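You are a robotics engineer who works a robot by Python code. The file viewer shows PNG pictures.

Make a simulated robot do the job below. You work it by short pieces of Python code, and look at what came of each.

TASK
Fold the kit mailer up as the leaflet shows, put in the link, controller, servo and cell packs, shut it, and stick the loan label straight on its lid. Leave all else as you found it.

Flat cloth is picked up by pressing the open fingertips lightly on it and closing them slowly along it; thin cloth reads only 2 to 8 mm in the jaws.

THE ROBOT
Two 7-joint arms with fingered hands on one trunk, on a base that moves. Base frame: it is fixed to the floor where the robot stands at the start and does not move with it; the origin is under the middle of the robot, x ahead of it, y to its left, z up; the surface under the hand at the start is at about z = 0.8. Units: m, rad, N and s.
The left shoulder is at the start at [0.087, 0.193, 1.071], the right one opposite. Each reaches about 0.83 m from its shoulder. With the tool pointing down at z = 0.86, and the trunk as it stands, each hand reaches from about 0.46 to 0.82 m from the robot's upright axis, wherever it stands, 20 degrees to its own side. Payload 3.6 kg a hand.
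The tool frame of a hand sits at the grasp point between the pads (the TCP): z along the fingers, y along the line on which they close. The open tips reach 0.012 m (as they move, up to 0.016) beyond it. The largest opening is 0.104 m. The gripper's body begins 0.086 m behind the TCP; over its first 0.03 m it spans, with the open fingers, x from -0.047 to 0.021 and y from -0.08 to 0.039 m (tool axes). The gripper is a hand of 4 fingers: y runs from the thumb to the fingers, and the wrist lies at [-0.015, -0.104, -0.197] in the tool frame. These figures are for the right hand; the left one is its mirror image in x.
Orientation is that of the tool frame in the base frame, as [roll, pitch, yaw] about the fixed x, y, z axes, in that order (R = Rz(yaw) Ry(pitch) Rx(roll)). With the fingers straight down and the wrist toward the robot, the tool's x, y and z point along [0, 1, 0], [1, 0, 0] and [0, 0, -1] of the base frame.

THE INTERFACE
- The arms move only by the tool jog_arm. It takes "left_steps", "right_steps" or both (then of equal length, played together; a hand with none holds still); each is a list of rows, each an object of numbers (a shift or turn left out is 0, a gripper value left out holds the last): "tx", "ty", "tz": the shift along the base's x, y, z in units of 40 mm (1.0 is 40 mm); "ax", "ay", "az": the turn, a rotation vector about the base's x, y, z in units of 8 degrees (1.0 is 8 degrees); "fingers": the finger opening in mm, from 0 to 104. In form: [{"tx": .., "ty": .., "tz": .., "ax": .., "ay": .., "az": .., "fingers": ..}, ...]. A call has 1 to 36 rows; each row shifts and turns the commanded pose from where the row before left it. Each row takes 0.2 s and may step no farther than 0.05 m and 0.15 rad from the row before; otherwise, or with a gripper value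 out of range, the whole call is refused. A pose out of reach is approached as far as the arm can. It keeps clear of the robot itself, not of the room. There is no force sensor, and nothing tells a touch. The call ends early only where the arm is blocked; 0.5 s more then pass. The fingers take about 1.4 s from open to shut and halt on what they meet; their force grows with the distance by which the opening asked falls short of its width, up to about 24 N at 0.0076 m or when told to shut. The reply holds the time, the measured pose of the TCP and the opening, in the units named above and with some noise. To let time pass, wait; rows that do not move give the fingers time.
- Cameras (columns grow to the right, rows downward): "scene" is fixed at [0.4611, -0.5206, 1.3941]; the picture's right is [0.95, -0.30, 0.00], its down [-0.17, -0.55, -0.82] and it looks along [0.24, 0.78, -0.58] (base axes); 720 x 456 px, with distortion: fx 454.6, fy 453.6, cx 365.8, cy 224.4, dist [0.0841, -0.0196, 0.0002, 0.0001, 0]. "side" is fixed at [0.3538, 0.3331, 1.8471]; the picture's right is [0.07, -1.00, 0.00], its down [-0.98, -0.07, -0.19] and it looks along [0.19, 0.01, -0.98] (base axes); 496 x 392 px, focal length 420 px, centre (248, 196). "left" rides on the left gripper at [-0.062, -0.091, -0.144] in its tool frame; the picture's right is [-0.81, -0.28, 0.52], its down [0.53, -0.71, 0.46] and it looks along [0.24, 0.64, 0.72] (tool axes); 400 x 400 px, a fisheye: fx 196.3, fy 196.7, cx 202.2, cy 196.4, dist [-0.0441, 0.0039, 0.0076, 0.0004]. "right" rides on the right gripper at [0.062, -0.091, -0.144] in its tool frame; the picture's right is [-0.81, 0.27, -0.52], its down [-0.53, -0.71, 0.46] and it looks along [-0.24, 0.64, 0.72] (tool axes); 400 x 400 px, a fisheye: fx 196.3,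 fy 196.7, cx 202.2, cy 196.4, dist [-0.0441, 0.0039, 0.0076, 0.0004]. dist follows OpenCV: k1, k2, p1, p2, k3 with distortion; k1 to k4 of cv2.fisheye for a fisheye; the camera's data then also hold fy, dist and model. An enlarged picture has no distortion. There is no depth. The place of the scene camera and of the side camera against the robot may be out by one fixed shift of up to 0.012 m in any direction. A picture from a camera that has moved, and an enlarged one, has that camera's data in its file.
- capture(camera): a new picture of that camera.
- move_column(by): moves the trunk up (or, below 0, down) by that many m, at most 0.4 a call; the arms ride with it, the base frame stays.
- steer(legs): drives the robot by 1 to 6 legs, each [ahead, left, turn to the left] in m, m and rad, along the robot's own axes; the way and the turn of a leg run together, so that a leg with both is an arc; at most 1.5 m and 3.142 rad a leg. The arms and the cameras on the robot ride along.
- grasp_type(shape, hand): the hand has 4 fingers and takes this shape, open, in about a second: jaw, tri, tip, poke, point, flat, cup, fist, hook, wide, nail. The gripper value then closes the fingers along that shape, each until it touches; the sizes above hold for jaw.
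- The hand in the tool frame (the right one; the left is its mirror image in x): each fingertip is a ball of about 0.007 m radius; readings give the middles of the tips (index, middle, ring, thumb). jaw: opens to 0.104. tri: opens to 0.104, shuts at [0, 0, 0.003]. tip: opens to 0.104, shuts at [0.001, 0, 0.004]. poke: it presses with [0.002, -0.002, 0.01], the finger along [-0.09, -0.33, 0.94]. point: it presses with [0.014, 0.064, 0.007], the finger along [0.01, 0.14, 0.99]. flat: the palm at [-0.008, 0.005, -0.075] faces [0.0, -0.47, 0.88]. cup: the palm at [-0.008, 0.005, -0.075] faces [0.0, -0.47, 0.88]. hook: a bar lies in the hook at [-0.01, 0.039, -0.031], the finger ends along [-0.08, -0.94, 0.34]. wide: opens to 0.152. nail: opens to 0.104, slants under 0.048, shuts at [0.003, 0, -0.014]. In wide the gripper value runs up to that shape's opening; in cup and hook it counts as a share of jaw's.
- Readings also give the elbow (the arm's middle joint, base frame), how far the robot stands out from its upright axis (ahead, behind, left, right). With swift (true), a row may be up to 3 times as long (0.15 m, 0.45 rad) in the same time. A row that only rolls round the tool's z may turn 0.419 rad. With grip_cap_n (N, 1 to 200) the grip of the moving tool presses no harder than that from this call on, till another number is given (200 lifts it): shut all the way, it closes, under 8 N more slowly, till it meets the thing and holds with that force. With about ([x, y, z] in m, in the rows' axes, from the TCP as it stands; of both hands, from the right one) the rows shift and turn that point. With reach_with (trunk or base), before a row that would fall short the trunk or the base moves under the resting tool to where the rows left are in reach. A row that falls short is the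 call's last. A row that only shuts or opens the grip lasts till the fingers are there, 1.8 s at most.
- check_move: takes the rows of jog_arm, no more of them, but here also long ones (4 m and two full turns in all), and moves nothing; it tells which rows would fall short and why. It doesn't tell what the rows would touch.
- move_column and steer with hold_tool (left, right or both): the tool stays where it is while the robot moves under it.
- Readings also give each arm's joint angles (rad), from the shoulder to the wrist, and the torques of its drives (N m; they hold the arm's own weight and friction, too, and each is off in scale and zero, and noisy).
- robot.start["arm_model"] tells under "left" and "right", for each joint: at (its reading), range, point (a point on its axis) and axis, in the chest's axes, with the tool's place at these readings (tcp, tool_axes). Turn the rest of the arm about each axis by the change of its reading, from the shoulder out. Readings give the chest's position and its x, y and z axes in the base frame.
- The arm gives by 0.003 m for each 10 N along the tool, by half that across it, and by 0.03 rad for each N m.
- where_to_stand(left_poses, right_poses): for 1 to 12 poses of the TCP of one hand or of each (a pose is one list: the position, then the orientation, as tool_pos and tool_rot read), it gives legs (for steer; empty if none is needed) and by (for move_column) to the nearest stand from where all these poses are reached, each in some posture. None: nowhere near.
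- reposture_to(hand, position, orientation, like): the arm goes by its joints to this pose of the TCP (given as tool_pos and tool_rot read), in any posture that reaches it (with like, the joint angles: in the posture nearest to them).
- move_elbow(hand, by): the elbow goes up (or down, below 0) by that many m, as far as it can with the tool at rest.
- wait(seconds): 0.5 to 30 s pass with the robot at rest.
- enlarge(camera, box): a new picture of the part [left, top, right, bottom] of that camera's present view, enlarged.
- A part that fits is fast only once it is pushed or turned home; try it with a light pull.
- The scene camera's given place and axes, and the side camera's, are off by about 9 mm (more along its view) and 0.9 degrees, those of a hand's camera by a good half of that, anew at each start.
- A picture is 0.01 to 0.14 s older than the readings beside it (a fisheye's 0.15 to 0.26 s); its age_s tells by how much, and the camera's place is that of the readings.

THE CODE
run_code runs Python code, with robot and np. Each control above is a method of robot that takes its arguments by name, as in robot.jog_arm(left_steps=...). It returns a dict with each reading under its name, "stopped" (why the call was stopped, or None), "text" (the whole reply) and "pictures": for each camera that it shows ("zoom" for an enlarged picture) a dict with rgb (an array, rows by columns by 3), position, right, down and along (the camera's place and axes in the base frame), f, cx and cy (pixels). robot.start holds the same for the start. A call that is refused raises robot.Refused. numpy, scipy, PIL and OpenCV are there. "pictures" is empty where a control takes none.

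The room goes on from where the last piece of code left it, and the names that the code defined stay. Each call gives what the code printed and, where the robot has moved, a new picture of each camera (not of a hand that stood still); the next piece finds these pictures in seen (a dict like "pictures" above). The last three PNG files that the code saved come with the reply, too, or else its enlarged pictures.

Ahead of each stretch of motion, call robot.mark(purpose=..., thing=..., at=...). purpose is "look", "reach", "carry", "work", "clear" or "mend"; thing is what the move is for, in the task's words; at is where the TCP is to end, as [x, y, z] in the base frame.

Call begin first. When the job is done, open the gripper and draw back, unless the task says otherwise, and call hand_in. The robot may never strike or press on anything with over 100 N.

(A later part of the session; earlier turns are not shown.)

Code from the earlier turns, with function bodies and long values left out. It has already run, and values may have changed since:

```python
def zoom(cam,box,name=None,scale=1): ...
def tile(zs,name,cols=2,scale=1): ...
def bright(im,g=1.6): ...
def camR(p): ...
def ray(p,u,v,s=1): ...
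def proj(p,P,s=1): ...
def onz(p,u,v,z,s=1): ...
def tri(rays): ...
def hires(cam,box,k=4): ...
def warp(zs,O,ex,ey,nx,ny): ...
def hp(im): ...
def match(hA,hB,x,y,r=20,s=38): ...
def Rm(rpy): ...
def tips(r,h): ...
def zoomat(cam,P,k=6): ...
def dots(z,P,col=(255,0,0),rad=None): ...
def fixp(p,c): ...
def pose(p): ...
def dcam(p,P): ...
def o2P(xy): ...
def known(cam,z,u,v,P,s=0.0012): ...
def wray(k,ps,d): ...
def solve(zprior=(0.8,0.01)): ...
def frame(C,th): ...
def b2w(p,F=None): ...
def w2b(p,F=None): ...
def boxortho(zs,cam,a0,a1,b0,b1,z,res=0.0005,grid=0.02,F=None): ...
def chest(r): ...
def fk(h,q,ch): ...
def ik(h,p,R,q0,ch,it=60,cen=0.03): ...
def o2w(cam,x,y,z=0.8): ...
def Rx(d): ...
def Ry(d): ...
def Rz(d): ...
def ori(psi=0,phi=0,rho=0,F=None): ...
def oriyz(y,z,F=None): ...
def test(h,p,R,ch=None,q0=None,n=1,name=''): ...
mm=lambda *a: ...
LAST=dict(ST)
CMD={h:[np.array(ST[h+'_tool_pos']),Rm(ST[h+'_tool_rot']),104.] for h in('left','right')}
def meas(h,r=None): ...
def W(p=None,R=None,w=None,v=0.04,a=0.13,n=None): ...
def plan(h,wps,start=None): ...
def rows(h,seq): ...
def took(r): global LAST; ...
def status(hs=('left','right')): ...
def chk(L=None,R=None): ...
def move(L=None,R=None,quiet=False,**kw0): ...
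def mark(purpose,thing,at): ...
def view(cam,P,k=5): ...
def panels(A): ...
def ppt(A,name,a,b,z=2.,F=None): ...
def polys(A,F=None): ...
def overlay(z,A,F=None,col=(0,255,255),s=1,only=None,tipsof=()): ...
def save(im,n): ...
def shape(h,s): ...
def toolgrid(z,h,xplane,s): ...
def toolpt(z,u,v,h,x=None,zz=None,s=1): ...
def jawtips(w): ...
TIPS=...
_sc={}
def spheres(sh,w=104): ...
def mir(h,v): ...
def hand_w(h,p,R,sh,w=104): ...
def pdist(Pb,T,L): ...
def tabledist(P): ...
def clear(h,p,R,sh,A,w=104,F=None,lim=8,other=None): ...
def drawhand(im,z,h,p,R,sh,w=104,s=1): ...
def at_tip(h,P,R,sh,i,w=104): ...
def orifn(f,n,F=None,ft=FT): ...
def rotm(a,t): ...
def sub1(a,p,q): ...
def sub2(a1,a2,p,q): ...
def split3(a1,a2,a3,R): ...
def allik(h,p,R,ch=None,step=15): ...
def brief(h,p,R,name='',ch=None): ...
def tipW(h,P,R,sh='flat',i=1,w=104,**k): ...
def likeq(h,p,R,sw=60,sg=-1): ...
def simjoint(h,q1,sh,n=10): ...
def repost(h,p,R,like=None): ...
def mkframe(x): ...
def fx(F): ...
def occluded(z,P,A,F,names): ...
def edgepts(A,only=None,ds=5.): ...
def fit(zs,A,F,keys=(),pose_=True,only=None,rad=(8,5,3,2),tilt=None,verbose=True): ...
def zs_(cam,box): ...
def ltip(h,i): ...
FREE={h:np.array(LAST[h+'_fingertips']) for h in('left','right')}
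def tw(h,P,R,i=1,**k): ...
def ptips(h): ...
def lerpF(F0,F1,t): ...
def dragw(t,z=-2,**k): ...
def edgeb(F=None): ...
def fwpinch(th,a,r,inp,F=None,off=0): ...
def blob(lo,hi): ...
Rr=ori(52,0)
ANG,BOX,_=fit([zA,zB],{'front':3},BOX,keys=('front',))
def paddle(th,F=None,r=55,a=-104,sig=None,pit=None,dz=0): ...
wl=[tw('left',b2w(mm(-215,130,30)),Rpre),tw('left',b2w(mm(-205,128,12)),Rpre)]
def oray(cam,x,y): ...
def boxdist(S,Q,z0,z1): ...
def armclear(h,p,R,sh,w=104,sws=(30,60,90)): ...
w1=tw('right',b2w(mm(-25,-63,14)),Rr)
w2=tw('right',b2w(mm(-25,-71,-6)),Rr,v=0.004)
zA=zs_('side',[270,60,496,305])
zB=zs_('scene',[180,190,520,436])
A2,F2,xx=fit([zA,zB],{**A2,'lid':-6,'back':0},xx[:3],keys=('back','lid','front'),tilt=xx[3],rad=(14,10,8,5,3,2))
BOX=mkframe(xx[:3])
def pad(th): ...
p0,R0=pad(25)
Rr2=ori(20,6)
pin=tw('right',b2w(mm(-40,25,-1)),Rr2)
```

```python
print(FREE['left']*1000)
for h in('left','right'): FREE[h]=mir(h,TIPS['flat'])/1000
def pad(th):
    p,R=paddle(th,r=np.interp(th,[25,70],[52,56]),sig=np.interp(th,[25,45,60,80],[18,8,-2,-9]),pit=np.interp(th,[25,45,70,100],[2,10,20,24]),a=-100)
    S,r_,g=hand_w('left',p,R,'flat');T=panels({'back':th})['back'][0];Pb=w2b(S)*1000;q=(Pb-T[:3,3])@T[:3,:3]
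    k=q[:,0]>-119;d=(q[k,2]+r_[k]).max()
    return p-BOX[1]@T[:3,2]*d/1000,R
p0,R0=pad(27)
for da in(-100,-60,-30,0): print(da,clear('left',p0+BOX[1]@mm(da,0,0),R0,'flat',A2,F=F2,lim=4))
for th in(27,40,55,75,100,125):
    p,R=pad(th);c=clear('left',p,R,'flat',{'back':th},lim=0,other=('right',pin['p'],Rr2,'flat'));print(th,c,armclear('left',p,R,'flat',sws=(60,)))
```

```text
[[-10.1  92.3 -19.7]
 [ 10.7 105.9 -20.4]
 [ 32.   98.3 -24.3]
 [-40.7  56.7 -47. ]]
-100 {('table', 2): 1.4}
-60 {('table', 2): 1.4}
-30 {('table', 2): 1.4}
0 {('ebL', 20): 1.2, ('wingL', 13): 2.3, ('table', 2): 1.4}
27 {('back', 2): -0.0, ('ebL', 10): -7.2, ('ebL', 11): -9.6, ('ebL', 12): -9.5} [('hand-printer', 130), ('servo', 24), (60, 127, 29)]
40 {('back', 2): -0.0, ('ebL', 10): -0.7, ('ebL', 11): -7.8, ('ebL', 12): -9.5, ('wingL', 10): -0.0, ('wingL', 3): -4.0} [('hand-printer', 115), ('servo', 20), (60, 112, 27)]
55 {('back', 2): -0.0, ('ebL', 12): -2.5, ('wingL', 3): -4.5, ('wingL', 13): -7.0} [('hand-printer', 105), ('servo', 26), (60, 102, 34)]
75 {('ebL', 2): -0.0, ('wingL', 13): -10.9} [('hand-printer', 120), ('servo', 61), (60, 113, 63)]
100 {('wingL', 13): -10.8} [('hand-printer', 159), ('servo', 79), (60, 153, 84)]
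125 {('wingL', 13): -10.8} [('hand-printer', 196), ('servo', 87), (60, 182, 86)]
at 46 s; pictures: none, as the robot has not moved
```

```python
p0,R0=pad(31);mark('reach','kit mailer back wall',p0)
move(L=[W(p0+BOX[1]@mm(-95,0,0),R0),W(p0,v=0.03)]);ptips('left')
mark('work','kit mailer back wall',pin['p'])
wr=[tw('right',b2w(mm(-25,-69,12)),Rr,n=2),tw('right',b2w(mm(-28,-45,36)),ori(44,2)),tw('right',b2w(mm(-40,22,38)),Rr2),tw('right',b2w(mm(-40,25,-1)),Rr2,v=0.012)]
move(R=wr);ptips('right')
zA=zs_('side',[270,60,496,305]);zB=zs_('scene',[180,140,560,436])
ANG,BOX,xx=fit([zA,zB],{'back':31,'front':3,'ebL':10},BOX,keys=('back','lid','front','ebL'),rad=(20,14,10,8,5,3,2))
save(overlay(zB,ANG,s=1.2),'a.png')
```

```text
left box [-139.8   93.4  103.8] err(box) [-1.8  0.6  0.8] rot err [ 0.3 -0.2 -0. ] w 0.0 q [ 1.08  0.85 -0.47  1.51  2.31 -1.01  1.19]
t 48.6 stopped None
left tips box [[-109.8, 152.4, 26.6], [-102.8, 133.5, 10.5], [-111.0, 110.7, 8.3], [-147.5, 166.6, 63.0]] flex [[-0.3, 5.2, -5.7], [0.3, 2.7, -3.2], [1.1, 2.3, -3.2], [2.8, 1.7, 0.3]]
right box [-16.5 -72.4 -23.4] err(box) [-0.6  1.   4.8] rot err [2.  0.5 0. ] w 0.096 q [ 0.96  0.47 -0.67  2.3   0.48 -1.43  0.3 ]
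t 51.5 stopped None
right tips box [[-58.8, 9.0, 15.5], [-43.0, 30.3, 16.3], [-18.6, 28.6, 16.5], [-71.2, -40.3, 30.8]] flex [[-0.6, 3.0, -6.3], [0.6, 7.1, -8.0], [-1.4, 8.8, -9.0], [-3.3, 1.0, 0.3]]
fit [516.8  -9.9 -71.3  30.6  -0.7  -7.2   8.1] ('back', 'lid', 'front', 'ebL') med 0.45 {np.str_('ebL'): 26, np.str_('ebR'): 17, np.str_('efL'): 50, np.str_('efR'): 32, np.str_('front'): 34, np.str_('inL'): 80, np.str_('inR'): 24, np.str_('outL'): 49, np.str_('outR'): 33, np.str_('tuck'): 54, np.str_('wingL'): 8, np.str_('wingR'): 36}
at 52 s; pictures: scene, right, left, side, a.png
```

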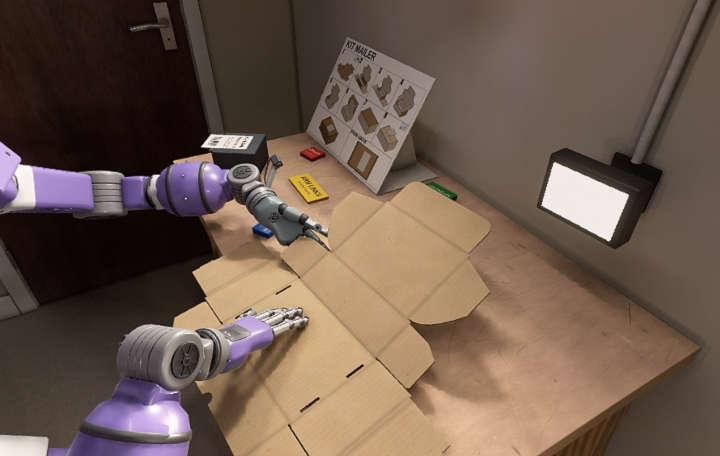

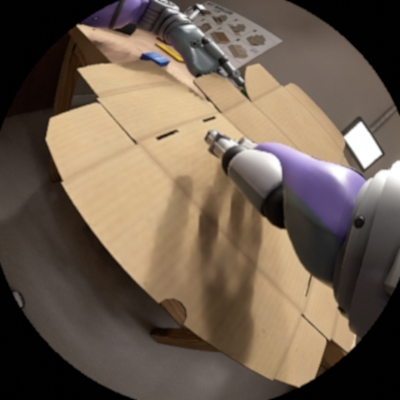

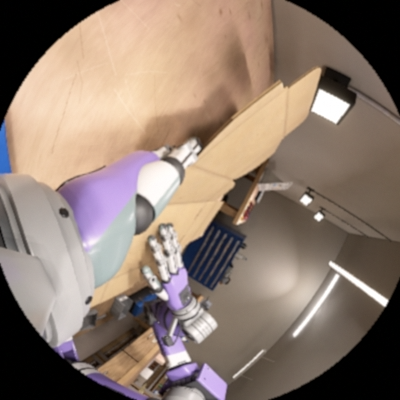

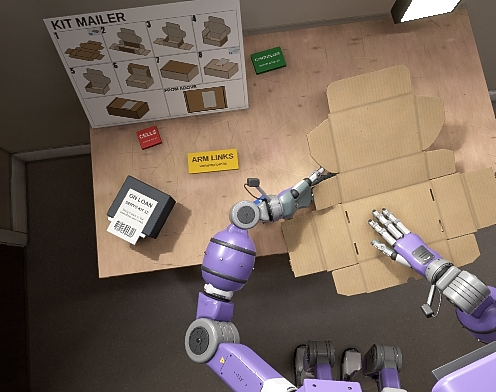

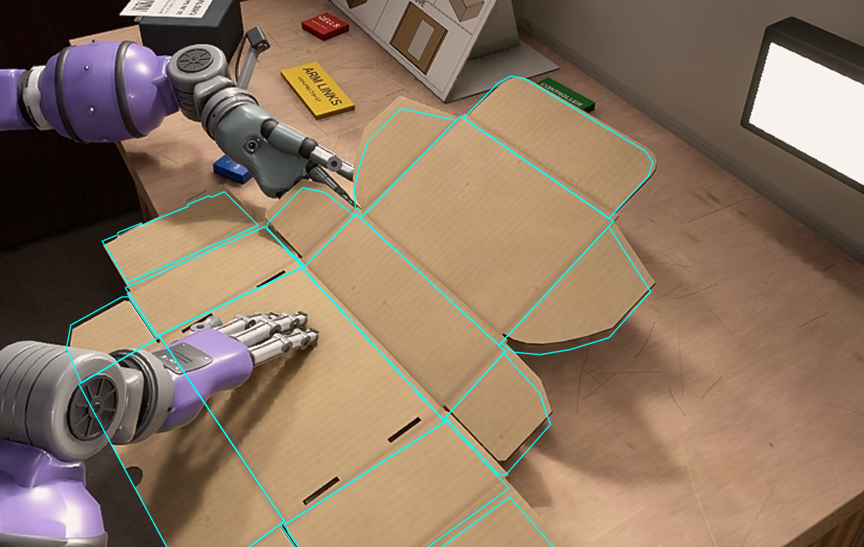

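```python
A2,F2,xx=fit([zA,zB],{**ANG,'back':20,'front':3,'wingL':8},fx(BOX),keys=('back','lid','front','ebL','wingL'),tilt=0.1,rad=(14,10,8,5,3,2));BOX=mkframe(xx[:3]);print(LAST['right_joint torques'],LAST['left_joint torques'])
def pad2(th,r=None,lag=None,sig=None,pit=None,a=-102):
    r=np.interp(th,[35,50,68],[33,40,64]) if r is None else r
    lag=np.interp(th,[35,50,90,130],[3,20,25,28]) if lag is None else lag
    sig=np.interp(th,[35,50,70,90],[16,10,2,-6]) if sig is None else sig;pit=np.interp(th,[35,50,70,100],[5,10,18,22]) if pit is None else pit
    t=np.radians(th);er=np.array([0,np.cos(t),np.sin(t)]);N=np.array([0,-np.sin(t),np.cos(t)]);t2=np.radians(th-lag)
    f=np.array([1,0,0])*np.cos(np.radians(pit))-er*np.sin(np.radians(pit))-N*np.tan(np.radians(sig))
    R=orifn(f,[0,-np.sin(t2),np.cos(t2)]);P=b2w((np.array([a,76.5,1])+r*er-8*N)/1000)
    return P-R@FREE['left'][2],R
Rr3=ori(18,-14);pin3=tw('right',b2w(mm(-55,48,-2)),Rr3);brief('right',pin3['p'],Rr3)
for th in(35,42,50,58,68,90,110,125):
    p,R=pad2(th);print(th,clear('left',p,R,'flat',{'back':th},lim=0),armclear('left',p,R,'flat',sws=(60,))[1:],{k:v for k,v in clear('right',pin3['p']+[0,0,.008],Rr3,'flat',{'back':th},lim=5).items() if k[0] not in('base','table','front','outL')})
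save(overlay(zB,A2,F2,s=1),'a.png')
```

```text
fit [516.6 -10.1 -71.4   8.5  16.6   1.    3.8  11.2  19. ] ('back', 'lid', 'front', 'ebL', 'wingL') med 0.22 {np.str_('ebL'): 46, np.str_('ebR'): 75, np.str_('efL'): 51, np.str_('efR'): 31, np.str_('front'): 33, np.str_('inL'): 86, np.str_('inR'): 38, np.str_('outL'): 50, np.str_('outR'): 48, np.str_('tuck'): 127, np.str_('wingL'): 71, np.str_('wingR'): 83}
[4.76, 2.27, 2.33, 1.32, 0.33, -0.66, 0.06] [6.29, 5.52, 6.57, 1.88, -0.34, 0.28, -0.36]
 wr [ 0.42 -0.04  1.02] | q6+ sw 30..150 best 75 m0.50 [ 1.8  0.5 -1.4  2.  -2.1  1.5 -2.3] | q6- sw 30..150 best 75 m0.50 [ 1.8  0.5 -1.4  2.   1.  -1.5  0.8]
35 {('back', 2): -0.0, ('back', 12): -3.9, ('ebL', 10): -4.8, ('ebL', 11): -9.5, ('ebL', 12): -9.0, ('wingL', 10): -0.1, ('wingL', 3): -3.6} [('servo', 26), (60, 133, 33)] {}
42 {('back', 12): -3.2, ('ebL', 11): -10.0, ('ebL', 12): -9.4, ('ebL', 20): -2.3, ('wingL', 13): -9.9} [('servo', 26), (60, 127, 33)] {}
50 {('back', 2): -0.0, ('back', 12): -2.4, ('ebL', 11): -1.9, ('ebL', 12): -10.4, ('ebL', 20): -4.9, ('wingL', 13): -8.9} [('servo', 29), (60, 122, 37)] {}
58 {('back', 2): -0.0, ('back', 12): -1.6, ('ebL', 12): -8.4, ('wingL', 13): -10.3} [('servo', 46), (60, 122, 51)] {}
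68 {('back', 12): -0.7, ('ebL', 12): -2.5, ('wingL', 13): -8.3} [('servo', 73), (60, 130, 72)] {}
90 {} [('servo', 98), (60, 150, 86)] {}
110 {('back', 2): -0.0} [('servo', 107), (60, 174, 96)] {}
125 {} [('servo', 109), (60, 193, 95)] {('lid', 21): -12.5, ('lid', 11): 4.3, ('lid', 12): 3.8, ('lid', 20): -4.4, ('tuck', 21): -36.3}
at 52 s; pictures: a.png
```

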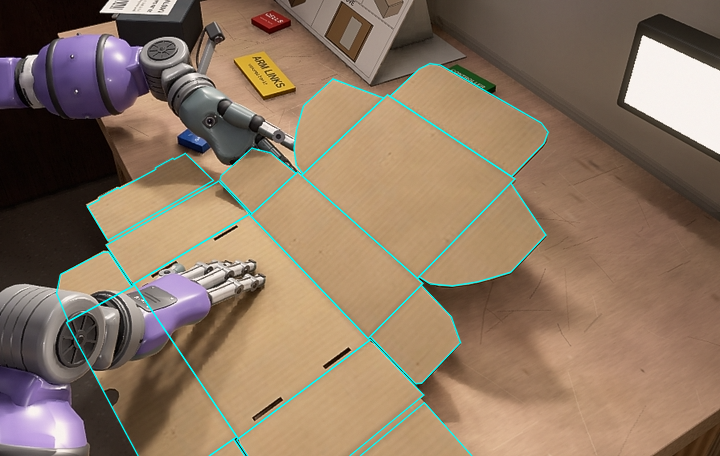

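```python
mark('work','kit mailer back wall',pad2(70)[0])
move(R=[tw('right',b2w(mm(-55,48,0)),Rr3,n=4)]);ptips('right')
move(L=[W(*pad2(t)) for t in(36,42,48,54,60,66,72)]);ptips('right');ptips('left');print(LAST['right_joint torques'],LAST['left_joint torques'])
zA=zs_('side',[270,60,496,305]);zB=zs_('scene',[170,100,560,436])
A2,F2,xx=fit([zA,zB],{**A2,'back':64,'wingL':8},fx(BOX),keys=('back','lid','ebL','wingL'),tilt=0.01,rad=(25,20,14,10,8,5,3,2))
save(overlay(zB,A2,F2,s=1),'a.png')
```

```text
right box [-31.5 -55.1  13.6] err(box) [ 1.9 -0.9  4.7] rot err [ 2.1  0.3 -0.6] w 0.096 q [ 1.32  0.25 -0.76  2.05  0.64 -1.89  0.44]
t 52.8 stopped None
right tips box [[-72.1, 35.7, 19.1], [-48.9, 46.4, 7.7], [-30.2, 50.1, 18.1], [-89.3, -5.6, 47.8]] flex [[-0.6, 3.0, -6.3], [-2.6, -1.9, 1.3], [-1.2, 5.6, -7.8], [-3.3, 1.0, 0.3]]
left box [-136.7   69.6  141.2] err(box) [-2.6  0.6 -4.1] rot err [-0.1  0.8  0.7] w 0.0959 q [ 1.27  0.84 -0.52  1.47  2.24 -1.24  1.03]
t 54.8 stopped None
right tips box [[-74.4, 36.6, 18.0], [-60.1, 48.8, 8.9], [-33.5, 50.6, 15.7], [-91.4, -4.6, 46.9]] flex [[-0.6, 3.0, -6.3], [5.5, 1.6, -1.8], [-0.1, 5.6, -6.6], [-3.3, 1.0, 0.3]]
left tips box [[-95.9, 134.9, 83.2], [-93.3, 125.9, 60.7], [-109.9, 114.8, 44.5], [-128.5, 149.7, 123.4]] flex [[1.3, 1.0, -1.5], [-0.8, 2.3, -2.1], [2.2, 9.6, -11.2], [3.5, 0.6, 1.3]]
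[8.97, -1.53, 3.13, 1.05, 0.44, -0.12, -0.11] [10.44, 3.25, 9.42, 4.8, 1.48, 0.15, -0.26]
fit [519.9  -4.2 -73.    0.9  62.1   0.3  17.4  22. ] ('back', 'lid', 'ebL', 'wingL') med 0.28 {np.str_('ebL'): 49, np.str_('ebR'): 75, np.str_('efL'): 38, np.str_('efR'): 5, np.str_('front'): 15, np.str_('inL'): 71, np.str_('inR'): 44, np.str_('outL'): 21, np.str_('outR'): 36, np.str_('tuck'): 127, np.str_('wingL'): 61, np.str_('wingR'): 84}
at 55 s; pictures: scene, right, left, side, a.png
```

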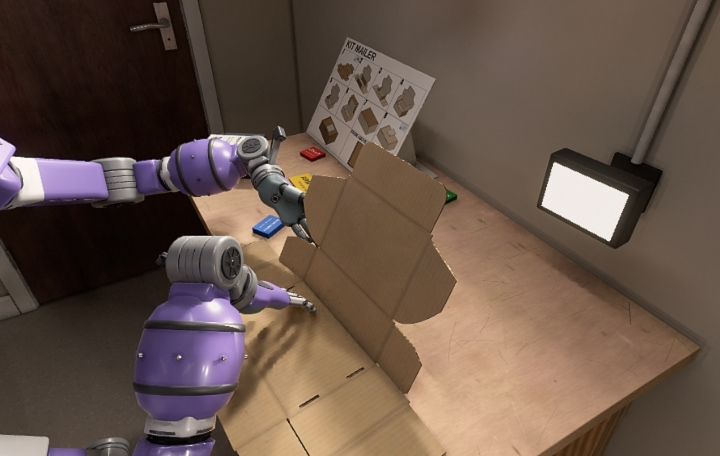

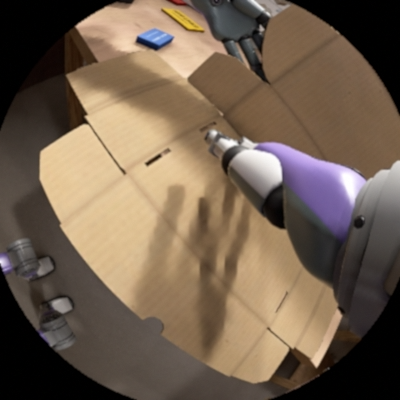

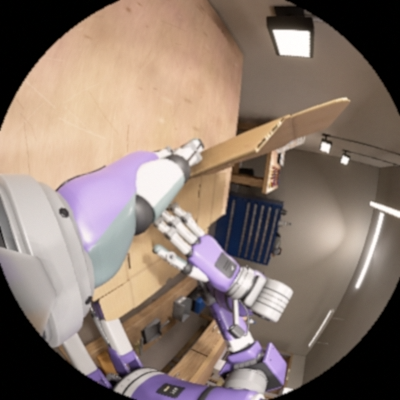

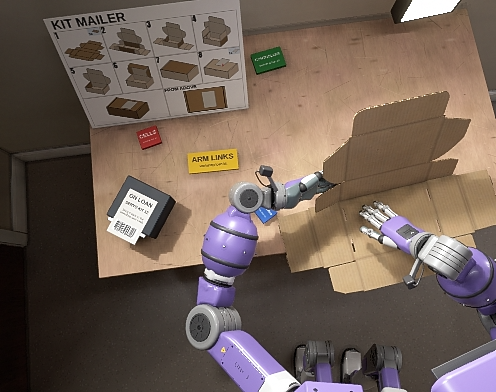

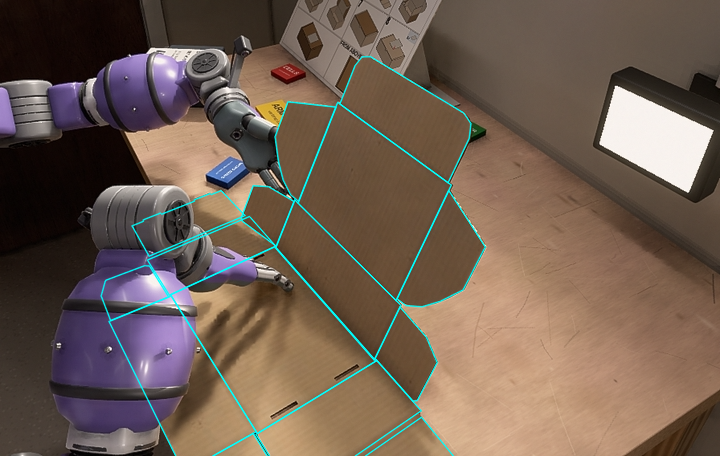

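```python
BOX=mkframe(xx[:3]);ANG=A2
Rr4=ori(15,2);pin4=tw('right',b2w(mm(-55,30,-4)),Rr4,n=4);brief('right',pin4['p'],Rr4)
for th in(115,125,130): print(th,{k:v for k,v in clear('right',pin4['p']+[0,0,.006],Rr4,'flat',{'back':th},lim=15).items() if k[0] not in('base','table','front','outL')})
mark('work','kit mailer back wall',pad2(122)[0])
move(L=[W(*pad2(t,a=-100,r=66)) for t in(78,84,90,96,102,108,114,120,125)],R=[W(n=1),pin4]);ptips('right');ptips('left');print(LAST['right_joint torques'],LAST['left_joint torques'])
def grab(): 
    global zA,zB
    zA=zs_('side',[265,70,496,310]);zB=zs_('scene',[120,100,560,456]);return [zA,zB]
ANG,BOX,xx=fit(grab(),{**ANG,'back':113,'wingL':12},BOX,keys=('back','lid','ebL','wingL'),rad=(25,20,14,10,8,5,3,2))
save(overlay(zB,ANG,s=1),'a.png')
```

```text
wr [ 0.35 -0.06  0.97] | q6+ sw 30..135 best 75 m0.28 [ 1.7  0.6 -1.5  2.2 -2.6  1.3 -2.1] | q6- sw -15..135 best 15 m0.28 [ 0.9  0.1 -0.6  2.2  0.2 -1.7  0.2]
115 {}
125 {}
130 {}
left box [-133.1  -40.    98.6] err(box) [-0.8 -0.   2.4] rot err [ 0.4 -0.2  0.1] w 0.0959 q [ 0.96  1.03 -0.38  2.    1.97 -0.94  0.53]
right box [-39.1 -72.1 -20. ] err(box) [ 0.1 -0.4  4.1] rot err [ 1.6  0.3 -0.2] w 0.096 q [ 1.14  0.4  -0.87  2.26  0.38 -1.58  0.58]
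t 57.3 stopped None
right tips box [[-74.4, 15.5, 11.7], [-55.9, 34.8, 8.9], [-33.1, 28.1, 9.7], [-91.6, -31.2, 30.3]] flex [[-0.6, 3.0, -6.3], [-0.1, 6.2, -5.6], [-0.1, 5.6, -6.6], [-3.3, 1.0, 0.3]]
left tips box [[-87.4, 48.6, 105.1], [-85.6, 54.7, 80.8], [-101.7, 54.7, 64.9], [-116.4, 27.3, 145.3]] flex [[0.1, 3.4, -5.6], [-0.8, 2.3, -2.1], [-0.5, 6.4, -7.0], [2.7, 0.8, 0.2]]
[7.27, 0.39, 3.19, 1.5, 0.39, -0.4, 0.0] [5.81, 5.74, 6.61, 2.64, 0.38, -0.11, -0.14]
fit [514.4  -8.7 -70.  105.2   2.8   7.7  17.9] ('back', 'lid', 'ebL', 'wingL') med 0.31 {np.str_('ebL'): 26, np.str_('ebR'): 72, np.str_('efL'): 36, np.str_('efR'): 45, np.str_('front'): 38, np.str_('inL'): 66, np.str_('inR'): 52, np.str_('outL'): 17, np.str_('outR'): 55, np.str_('tuck'): 125, np.str_('wingL'): 47, np.str_('wingR'): 78}
at 57 s; pictures: scene, right, left, side, a.png
```

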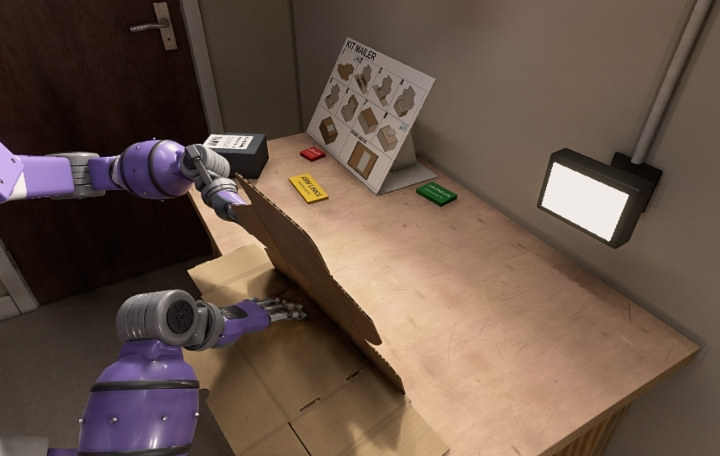

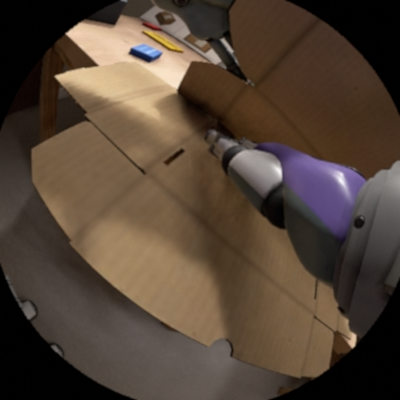

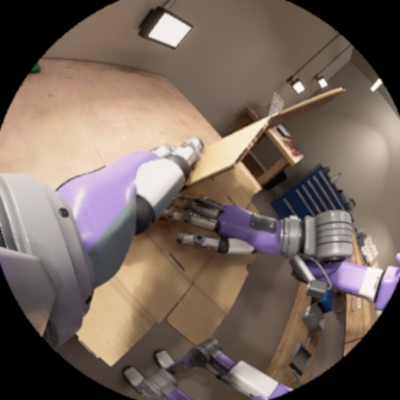

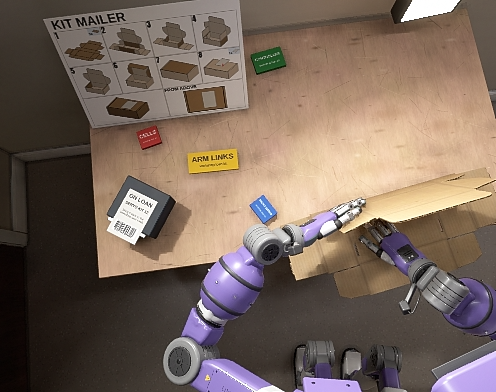

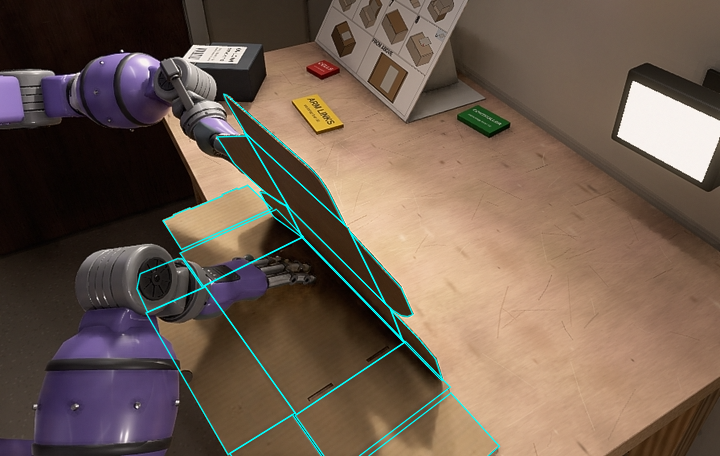

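```python
mark('work','kit mailer back wall',pad2(133)[0])
move(L=[W(n=1)]+[W(*pad2(t,a=-100,r=68)) for t in(122,128,134)],R=[W(CMD['right'][0]+[0,0,-0.004],n=1)],quiet=True);ptips('left')
ANG,BOX,xx=fit(grab(),{**ANG,'back':120},BOX,keys=('back','lid','ebL','wingL'),rad=(25,20,14,10,8,5,3,2));PEAK=dict(ANG)
move(L=[W(*pad2(t,a=-100,r=68)) for t in(120,108,96,84)],quiet=True);ptips('left');print(LAST['left_joint torques'])
ANG,BOX,xx=fit(grab(),{**ANG,'back':86},BOX,keys=('back','lid','ebL','wingL'),rad=(30,25,20,14,10,8,5,3,2))
save(overlay(zB,ANG,s=1),'a.png')
```

```text
left tips box [[-87.9, 32.0, 99.6], [-86.2, 41.8, 76.5], [-103.4, 44.7, 57.5], [-116.0, 5.0, 136.0]] flex [[0.1, 3.4, -5.6], [-0.8, 2.3, -2.1], [3.0, 6.3, -6.4], [2.7, 1.4, 0.7]]
fit [513.1  -9.4 -69.3 122.    2.   -2.1  13.1] ('back', 'lid', 'ebL', 'wingL') med 0.25 {np.str_('ebL'): 33, np.str_('ebR'): 74, np.str_('efL'): 38, np.str_('efR'): 28, np.str_('front'): 37, np.str_('inL'): 28, np.str_('inR'): 49, np.str_('outL'): 35, np.str_('outR'): 39, np.str_('tuck'): 124, np.str_('wingL'): 20, np.str_('wingR'): 76}
left tips box [[-90.3, 119.2, 100.7], [-87.3, 109.1, 77.8], [-102.8, 99.3, 62.6], [-120.4, 126.6, 144.0]] flex [[0.1, 3.4, -5.6], [-0.8, 2.3, -2.1], [1.1, 7.7, -7.4], [2.7, 1.4, 0.7]]
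[7.95, 5.23, 8.74, 2.96, 0.46, 0.59, -0.14]
fit [512.5  -9.4 -69.4  77.5   1.1   4.3  13.3] ('back', 'lid', 'ebL', 'wingL') med 0.27 {np.str_('ebL'): 61, np.str_('ebR'): 76, np.str_('efL'): 38, np.str_('efR'): 46, np.str_('front'): 37, np.str_('inL'): 77, np.str_('inR'): 52, np.str_('outL'): 23, np.str_('outR'): 54, np.str_('tuck'): 124, np.str_('wingL'): 60, np.str_('wingR'): 77}
at 61 s; pictures: scene, left, side, a.png
```

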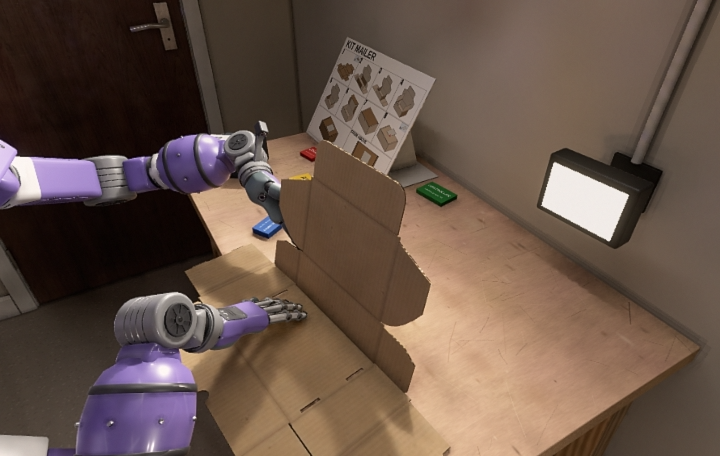

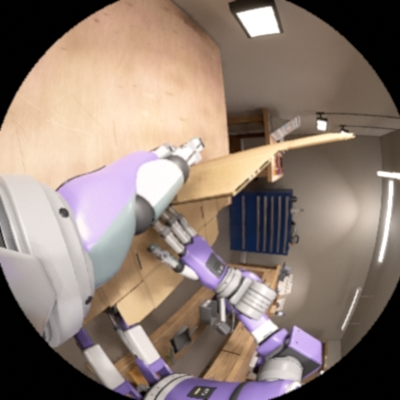

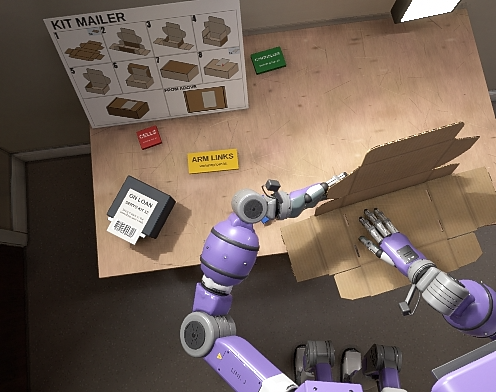

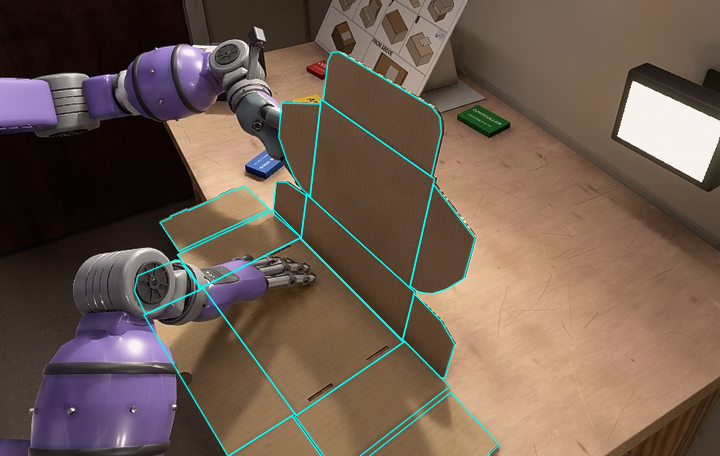

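```python
move(L=[W(*pad2(t,a=-100,r=68)) for t in(74,64)],quiet=True);ptips('left');print(LAST['left_joint torques'])
ANG,BOX,xx=fit(grab(),{**ANG,'back':66},BOX,keys=('back','lid','ebL','wingL'),rad=(40,30,25,20,14,10,8,5,3,2))
def gap(h,name,A=None):
    T=panels(A or ANG)[name][0];q=(w2b(tips(LAST,h))*1000-T[:3,3])@T[:3,:3];print(h,'tips in',name,q.round(1).tolist())
gap('left','back')
save(overlay(zB,ANG,s=0.8),'a.png')
```

```text
left tips box [[-95.5, 150.8, 82.0], [-90.2, 135.4, 62.8], [-103.5, 119.8, 50.6], [-128.6, 165.4, 121.2]] flex [[0.1, 3.4, -5.6], [-0.8, 2.3, -2.1], [1.1, 7.7, -7.4], [2.7, 1.4, 0.7]]
[8.5, 5.35, 8.34, 3.42, 0.47, 0.49, -0.13]
fit [512.5  -9.3 -69.4  77.2   1.2   4.2  12.8] ('back', 'lid', 'ebL', 'wingL') med 0.25 {np.str_('ebL'): 73, np.str_('ebR'): 76, np.str_('efL'): 38, np.str_('efR'): 46, np.str_('front'): 37, np.str_('inL'): 77, np.str_('inR'): 49, np.str_('outL'): 24, np.str_('outR'): 54, np.str_('tuck'): 124, np.str_('wingL'): 77, np.str_('wingR'): 76}
left tips in back [[-95.4, 172.0, -53.5], [-90.1, 149.9, -42.7], [-103.3, 134.5, -30.2], [-128.4, 213.4, -59.0]]
at 62 s; pictures: scene, left, side, a.png
```

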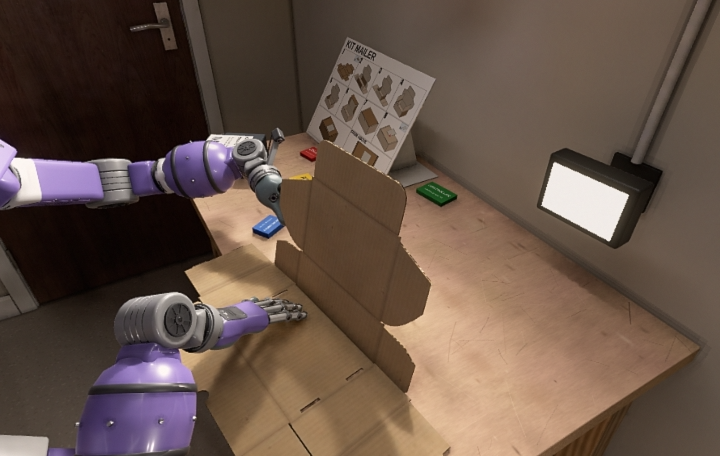

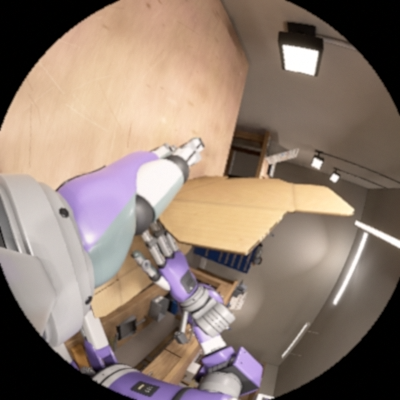

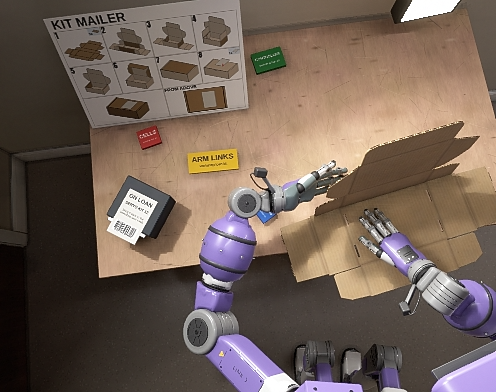

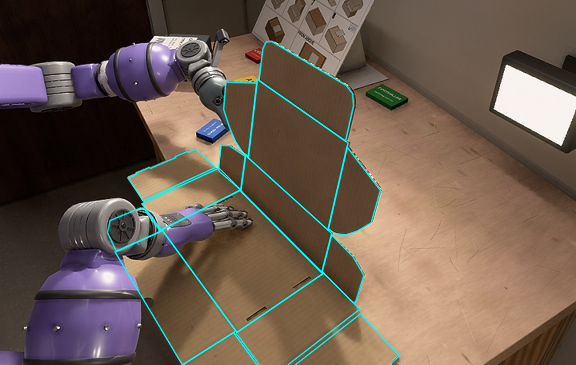

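```python
Rr5=ori(15,8);pin5=tw('right',b2w(mm(-55,22,-8)),Rr5,n=3);brief('right',pin5['p'],Rr5)
pp=pin5['p']+[0,0,.005]
for th in(137,141): print(th,{k:v for k,v in clear('right',pp,Rr5,'flat',{'back':th,'lid':2},lim=15).items() if k[0] not in('table',)})
print(clear('left',*pad2(150,a=-100,r=68),'flat',{'back':137},lim=3,other=('right',pp,Rr5,'flat')))
mark('work','kit mailer back wall',pad2(148,a=-100,r=68)[0])
move(L=[W(*pad2(t,a=-100,r=68)) for t in(72,80,88,96,104,112,120,127,134,141,147)],R=[pin5],quiet=True);ptips('left');ptips('right');print(LAST['left_joint torques'])
ANG,BOX,xx=fit(grab(),{**ANG,'back':134},BOX,keys=('back','lid','wingL'),rad=(25,20,14,10,8,5,3,2))
save(overlay(zB,ANG,s=0.8),'a.png')
```

```text
wr [ 0.33 -0.09  0.94] | q6+ sw 30..105 best 75 m0.12 [ 1.6  0.7 -1.5  2.3 -2.7  1.2 -2.1] | q6- sw -15..135 best 0 m0.19 [ 0.6 -0.  -0.4  2.3  0.2 -1.6 -0.1]
137 {('base', 0): -5.5, ('base', 1): -4.0, ('base', 2): -2.9, ('base', 3): 11.8, ('base', 10): 0.3, ('base', 11): -2.2, ('base', 12): -3.3, ('base', 13): 10.8, ('front', 13): 13.5}
141 {('base', 0): -5.5, ('base', 1): -4.0, ('base', 2): -2.9, ('base', 3): 11.8, ('base', 10): 0.3, ('base', 11): -2.2, ('base', 12): -3.3, ('base', 13): 10.8, ('front', 13): 13.5, ('tuck', 21): 3.9}
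{('back', 1): -2.3, ('back', 2): -0.5, ('back', 11): 2.3, ('back', 12): -2.7, ('lid', 0): -2.5, ('lid', 1): -3.3, ('lid', 10): -2.2, ('lid', 11): -4.7, ('lid', 12): 2.8, ('ebL', 12): -2.9, ('wingL', 3): -0.1, ('wingL', 10): -5.0, ('wingL', 11): -5.6, ('wingL', 12): -2.3, ('wingL', 13): -7.8, ('wingL', 20): -9.9}
left tips box [[-89.8, 9.3, 87.9], [-88.0, 24.1, 67.7], [-104.6, 30.2, 52.5], [-118.1, -25.2, 117.1]] flex [[0.1, 3.4, -5.6], [-0.8, 2.3, -2.1], [0.1, 6.2, -7.1], [2.7, 1.4, 0.7]]
right tips box [[-74.0, 7.8, 10.9], [-56.2, 25.0, 6.8], [-31.7, 21.1, 9.0], [-90.8, -40.8, 24.2]] flex [[-0.6, 3.0, -6.3], [1.2, 3.7, -2.9], [-1.2, 5.9, -6.3], [-3.3, 1.0, 0.3]]
[3.47, 6.1, 5.5, 2.33, 0.18, 0.11, -0.04]
fit [505.2 -13.4 -67.7 129.8   2.9  18. ] ('back', 'lid', 'wingL') med 0.25 {np.str_('ebL'): 31, np.str_('ebR'): 75, np.str_('efL'): 48, np.str_('efR'): 10, np.str_('front'): 42, np.str_('inL'): 50, np.str_('inR'): 48, np.str_('outL'): 55, np.str_('outR'): 38, np.str_('tuck'): 121, np.str_('wingL'): 37, np.str_('wingR'): 77}
at 65 s; pictures: scene, right, left, side, a.png
```

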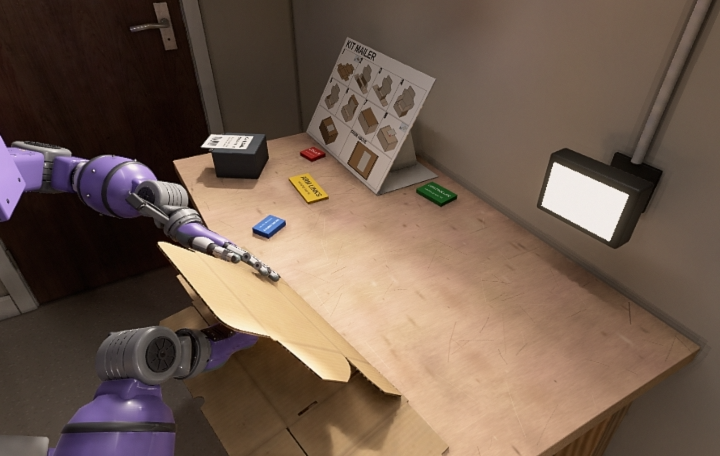

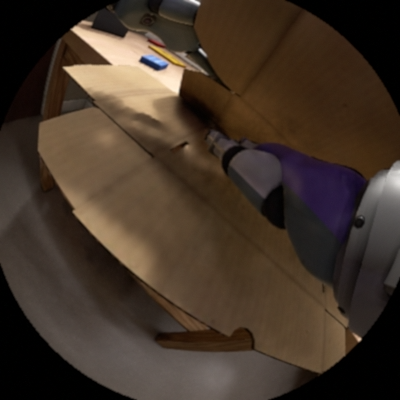

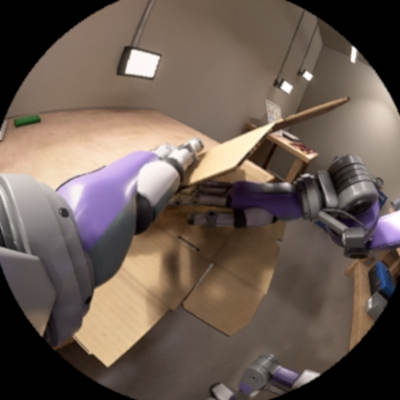

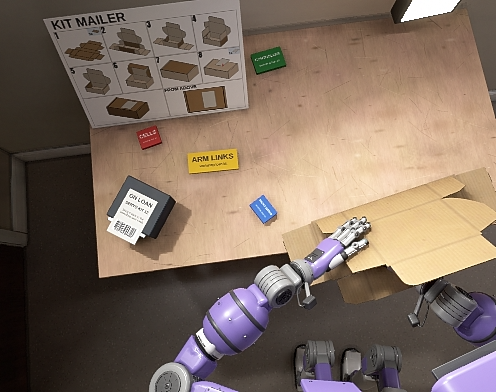

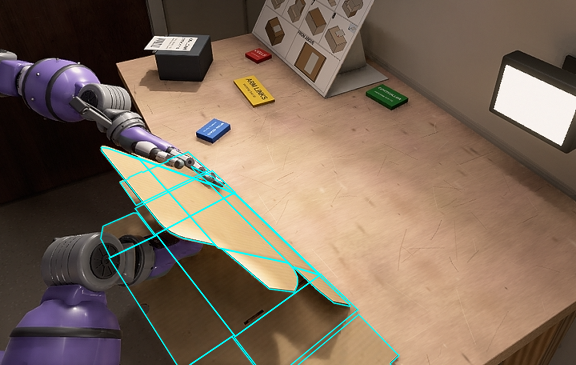

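```python
p=CMD['left'][0]+[0,0,-0.012];mark('work','kit mailer back wall',p)
move(L=[W(p,n=2)],quiet=True);ptips('left')
ANG,BOX,xx=fit(grab(),{**ANG,'back':136},BOX,keys=('back','lid','wingL'),rad=(20,14,10,8,5,3,2));print(edgeb())
save(overlay(zB,ANG,s=0.6),'a.png')
```

```text
left tips box [[-89.6, 19.8, 79.8], [-87.4, 34.9, 59.7], [-104.0, 41.6, 45.2], [-118.8, -14.3, 108.4]] flex [[0.1, 3.4, -5.6], [-0.8, 2.3, -2.1], [-0.3, 6.1, -7.5], [2.7, 1.4, 0.7]]
fit [505.1 -13.4 -67.8 135.1   3.3  12.4] ('back', 'lid', 'wingL') med 0.3 {np.str_('ebL'): 32, np.str_('ebR'): 73, np.str_('efL'): 31, np.str_('efR'): 12, np.str_('front'): 33, np.str_('inL'): 46, np.str_('inR'): 44, np.str_('outL'): 38, np.str_('outR'): 39, np.str_('tuck'): 123, np.str_('wingL'): 46, np.str_('wingR'): 78}
[22.7, 7.7, -7.8, -22.4, -29.9, -52.1]
at 66 s; pictures: scene, left, side, a.png
```

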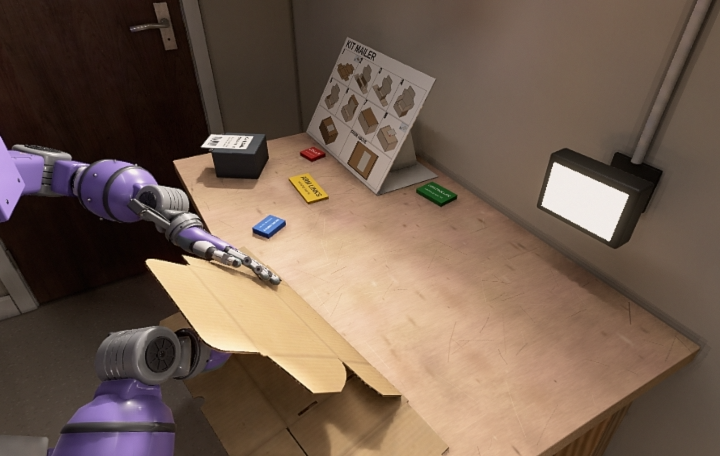

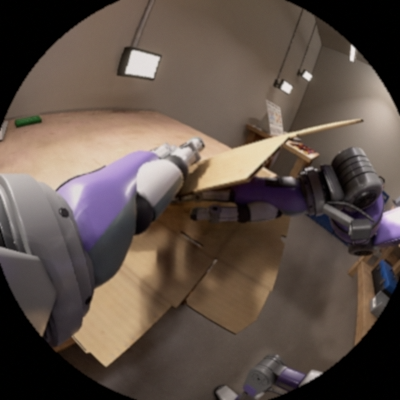

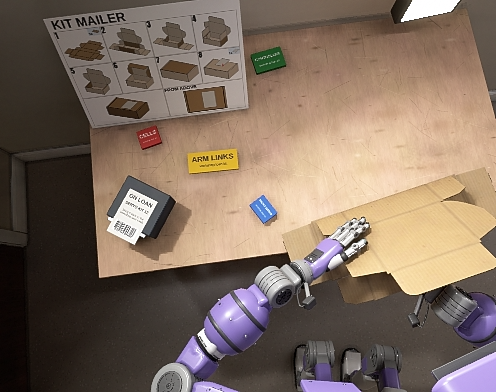

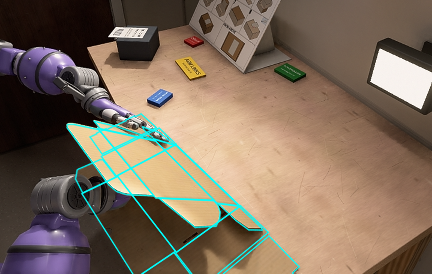

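```python
p=CMD['left'][0]+[0,0,-0.004]
pe,Re=pad2(84,a=-100,r=66)
mark('clear','kit mailer back wall',pe+BOX[1]@mm(-125,0,30))
move(L=[W(p)]+[W(*pad2(t,a=-100,r=66)) for t in(138,125,112,98,84)]+[W(pe+BOX[1]@mm(-125,0,30))],quiet=True)
ANG,BOX,xx=fit(grab(),{**ANG,'back':87,'lid':1,'ebL':2},BOX,keys=('back','lid','wingL','ebL','wingR','ebR'),rad=(25,20,14,10,8,5,3,2));print(edgeb())
save(overlay(zB,ANG,s=0.8),'a.png')
```

```text
fit [504.8 -12.9 -67.8  96.1 -10.5  21.5   3.8  19.4  -1.1] ('back', 'lid', 'wingL', 'ebL', 'wingR', 'ebR') med 0.34 {np.str_('ebL'): 72, np.str_('ebR'): 37, np.str_('efL'): 49, np.str_('efR'): 47, np.str_('front'): 39, np.str_('inL'): 103, np.str_('inR'): 37, np.str_('outL'): 43, np.str_('outR'): 39, np.str_('tuck'): 13, np.str_('wingL'): 57, np.str_('wingR'): 44}
[22.9, 7.9, -7.5, -22.2, -29.7, -51.9]
at 70 s; pictures: scene, left, side, a.png
```

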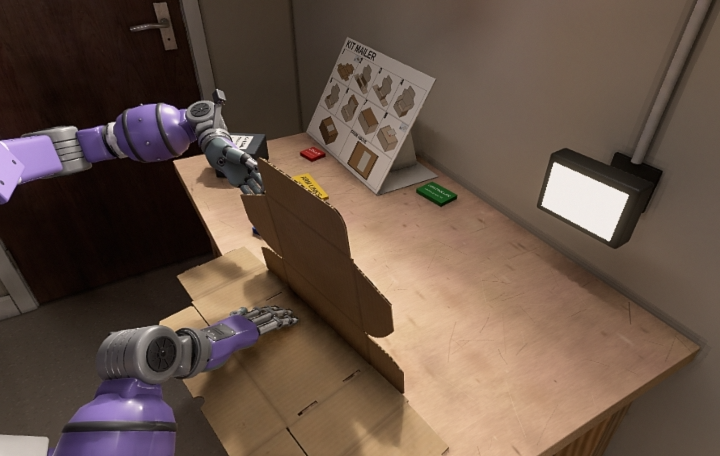

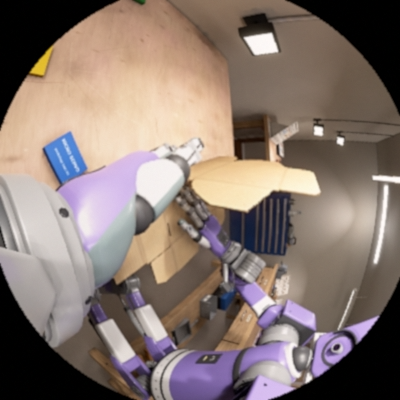

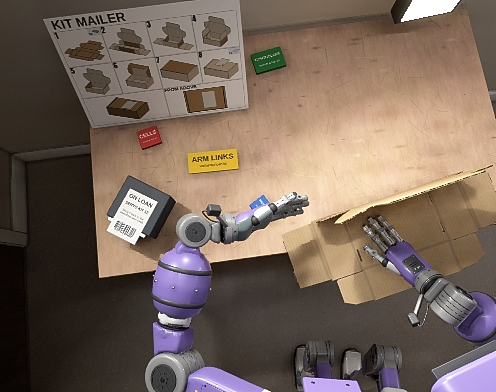

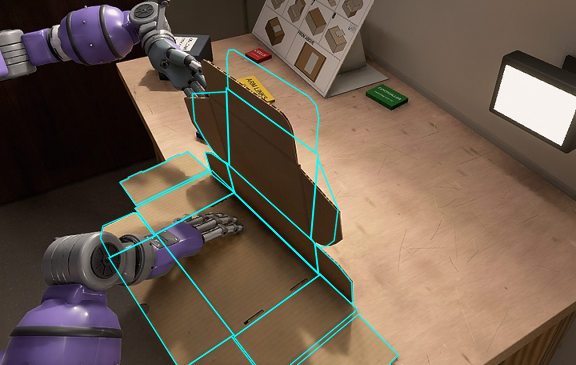

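```python
ANG,BOX,xx=fit([zA,zB],{'back':96,'lid':2,'ebL':2,'wingL':10,'front':3},BOX,keys=('back','lid','wingL','ebL','wingR','ebR'),rad=(14,10,8,5,3,2))
save(overlay(zB,ANG,s=0.8),'a.png')
```

```text
fit [504.9 -12.7 -67.7  96.2   0.9  12.1   3.6   0.   -1.8] ('back', 'lid', 'wingL', 'ebL', 'wingR', 'ebR') med 0.29 {np.str_('ebL'): 71, np.str_('ebR'): 76, np.str_('efL'): 49, np.str_('efR'): 47, np.str_('front'): 39, np.str_('inL'): 107, np.str_('inR'): 48, np.str_('outL'): 43, np.str_('outR'): 46, np.str_('tuck'): 118, np.str_('wingL'): 84, np.str_('wingR'): 81}
at 70 s; pictures: a.png
```

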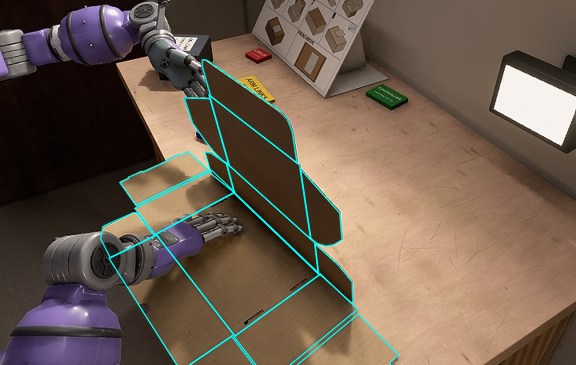

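```python
def tipof(h,sh,i,w=104): return mir(h,(jawtips(w) if sh=='jaw' else TIPS[sh])[i])/1000
def touch(h,name,A,R,a,b,side=-1,sh='jaw',w=0,i=1,gap_=0,F=None,also=()):
    """hand pose with tip i over flat point (a,b) of a panel, just touching it from its outer (-1) or inner (+1) side"""
    pn=panels(A);T,L=pn[name];F=F or BOX;N=F[1]@T[:3,2]*side
    p=b2w((T@np.array([a,b,1,1.]))[:3]/1000,F)-R@tipof(h,sh,i,w)+N*0.04
    for _ in range(25):
        S,r_,g=hand_w(h,p,R,sh,w);Pb=w2b(S,F)*1000;d=min((pdist(Pb,*pn[k])-r_).min() for k in (name,)+tuple(also))-gap_
        p=p-N*d/1000*0.9
        if abs(d)<0.1: break
    return p,R
def Rback(th): 
    t=np.radians(th);N=np.array([0,-np.sin(t),np.cos(t)]);er=np.array([0,np.cos(t),np.sin(t)])
    return orifn(np.array([1,0,0])-0.33*N-0.3*er,[0,-1,0.25])
A1={**ANG};Ab={**ANG,'back':64,'lid':-8,'wingL':-10}
s1=touch('left','wingL',A1,Rback(96),-150,240,1,'flat',gap_=12);s2=touch('left','wingL',Ab,Rback(64),-150,240,1,'flat')
out=s1[0]+BOX[1]@mm(-65,0,-10)
for s,A_ in((s1,A1),(s2,Ab)): print(clear('left',*s,'flat',A_,lim=12,other=('right',*meas('right'),'flat')));brief('left',*s)
for t in np.linspace(0,1,4): print(clear('left',CMD['left'][0]*(1-t)+out*t,s1[1],'flat',ANG,lim=12))
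mark('work','kit mailer lid',s2[0])
move(L=[W(out,s1[1]),W(s1[0]),W(*s2,v=0.025)],quiet=True);ptips('left')
Ap,BOX,xx=fit(grab(),Ab,BOX,keys=('back','lid','wingL'),rad=(30,20,14,10,8,5,3,2));im1=overlay(zB,Ap,s=0.7)
move(L=[W(*s1,v=0.035)],quiet=True)
ANG,BOX,xx=fit(grab(),{**ANG,'back':88,'lid':0,'wingL':3},BOX,keys=('back','lid','wingL'),rad=(30,20,14,10,8,5,3,2))
tile([im1,overlay(zB,ANG,s=0.7)],'a.png')
```

```text
{}
 wr [0.29 0.32 1.02]
{('wingL', 1): 0.0, ('wingL', 2): 5.4, ('wingL', 11): 8.4}
 wr [0.45 0.4  1.04] | q6+ sw 0..150 best 45 m0.70 [ 1.   0.9 -0.   1.8 -1.2  1.3 -2.1] | q6- sw 0..150 best 45 m0.70 [ 1.   0.9 -0.   1.8  1.9 -1.3  1. ]
{}
{}
{}
{}
left tips box [[-153.2, 163.0, 168.2], [-151.5, 161.1, 142.3], [-166.5, 151.7, 126.0], [-181.5, 151.8, 212.1]] flex [[0.1, 3.4, -5.6], [0.3, 2.2, -2.3], [2.0, 5.2, -5.8], [3.4, 1.2, -0.0]]
fit [505.  -13.6 -67.8  54.   -1.7   5.2] ('back', 'lid', 'wingL') med 0.31 {np.str_('ebL'): 76, np.str_('ebR'): 76, np.str_('efL'): 50, np.str_('efR'): 47, np.str_('front'): 41, np.str_('inL'): 100, np.str_('inR'): 51, np.str_('outL'): 49, np.str_('outR'): 54, np.str_('tuck'): 122, np.str_('wingL'): 62, np.str_('wingR'): 81}
fit [504.6 -13.  -67.8  66.2  30.    3.9] ('back', 'lid', 'wingL') med 0.26 {np.str_('ebL'): 67, np.str_('ebR'): 74, np.str_('efL'): 50, np.str_('efR'): 47, np.str_('front'): 41, np.str_('inL'): 92, np.str_('inR'): 52, np.str_('outL'): 39, np.str_('outR'): 52, np.str_('tuck'): 22, np.str_('wingL'): 39, np.str_('wingR'): 18}
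at 75 s; pictures: scene, left, side, a.png
```

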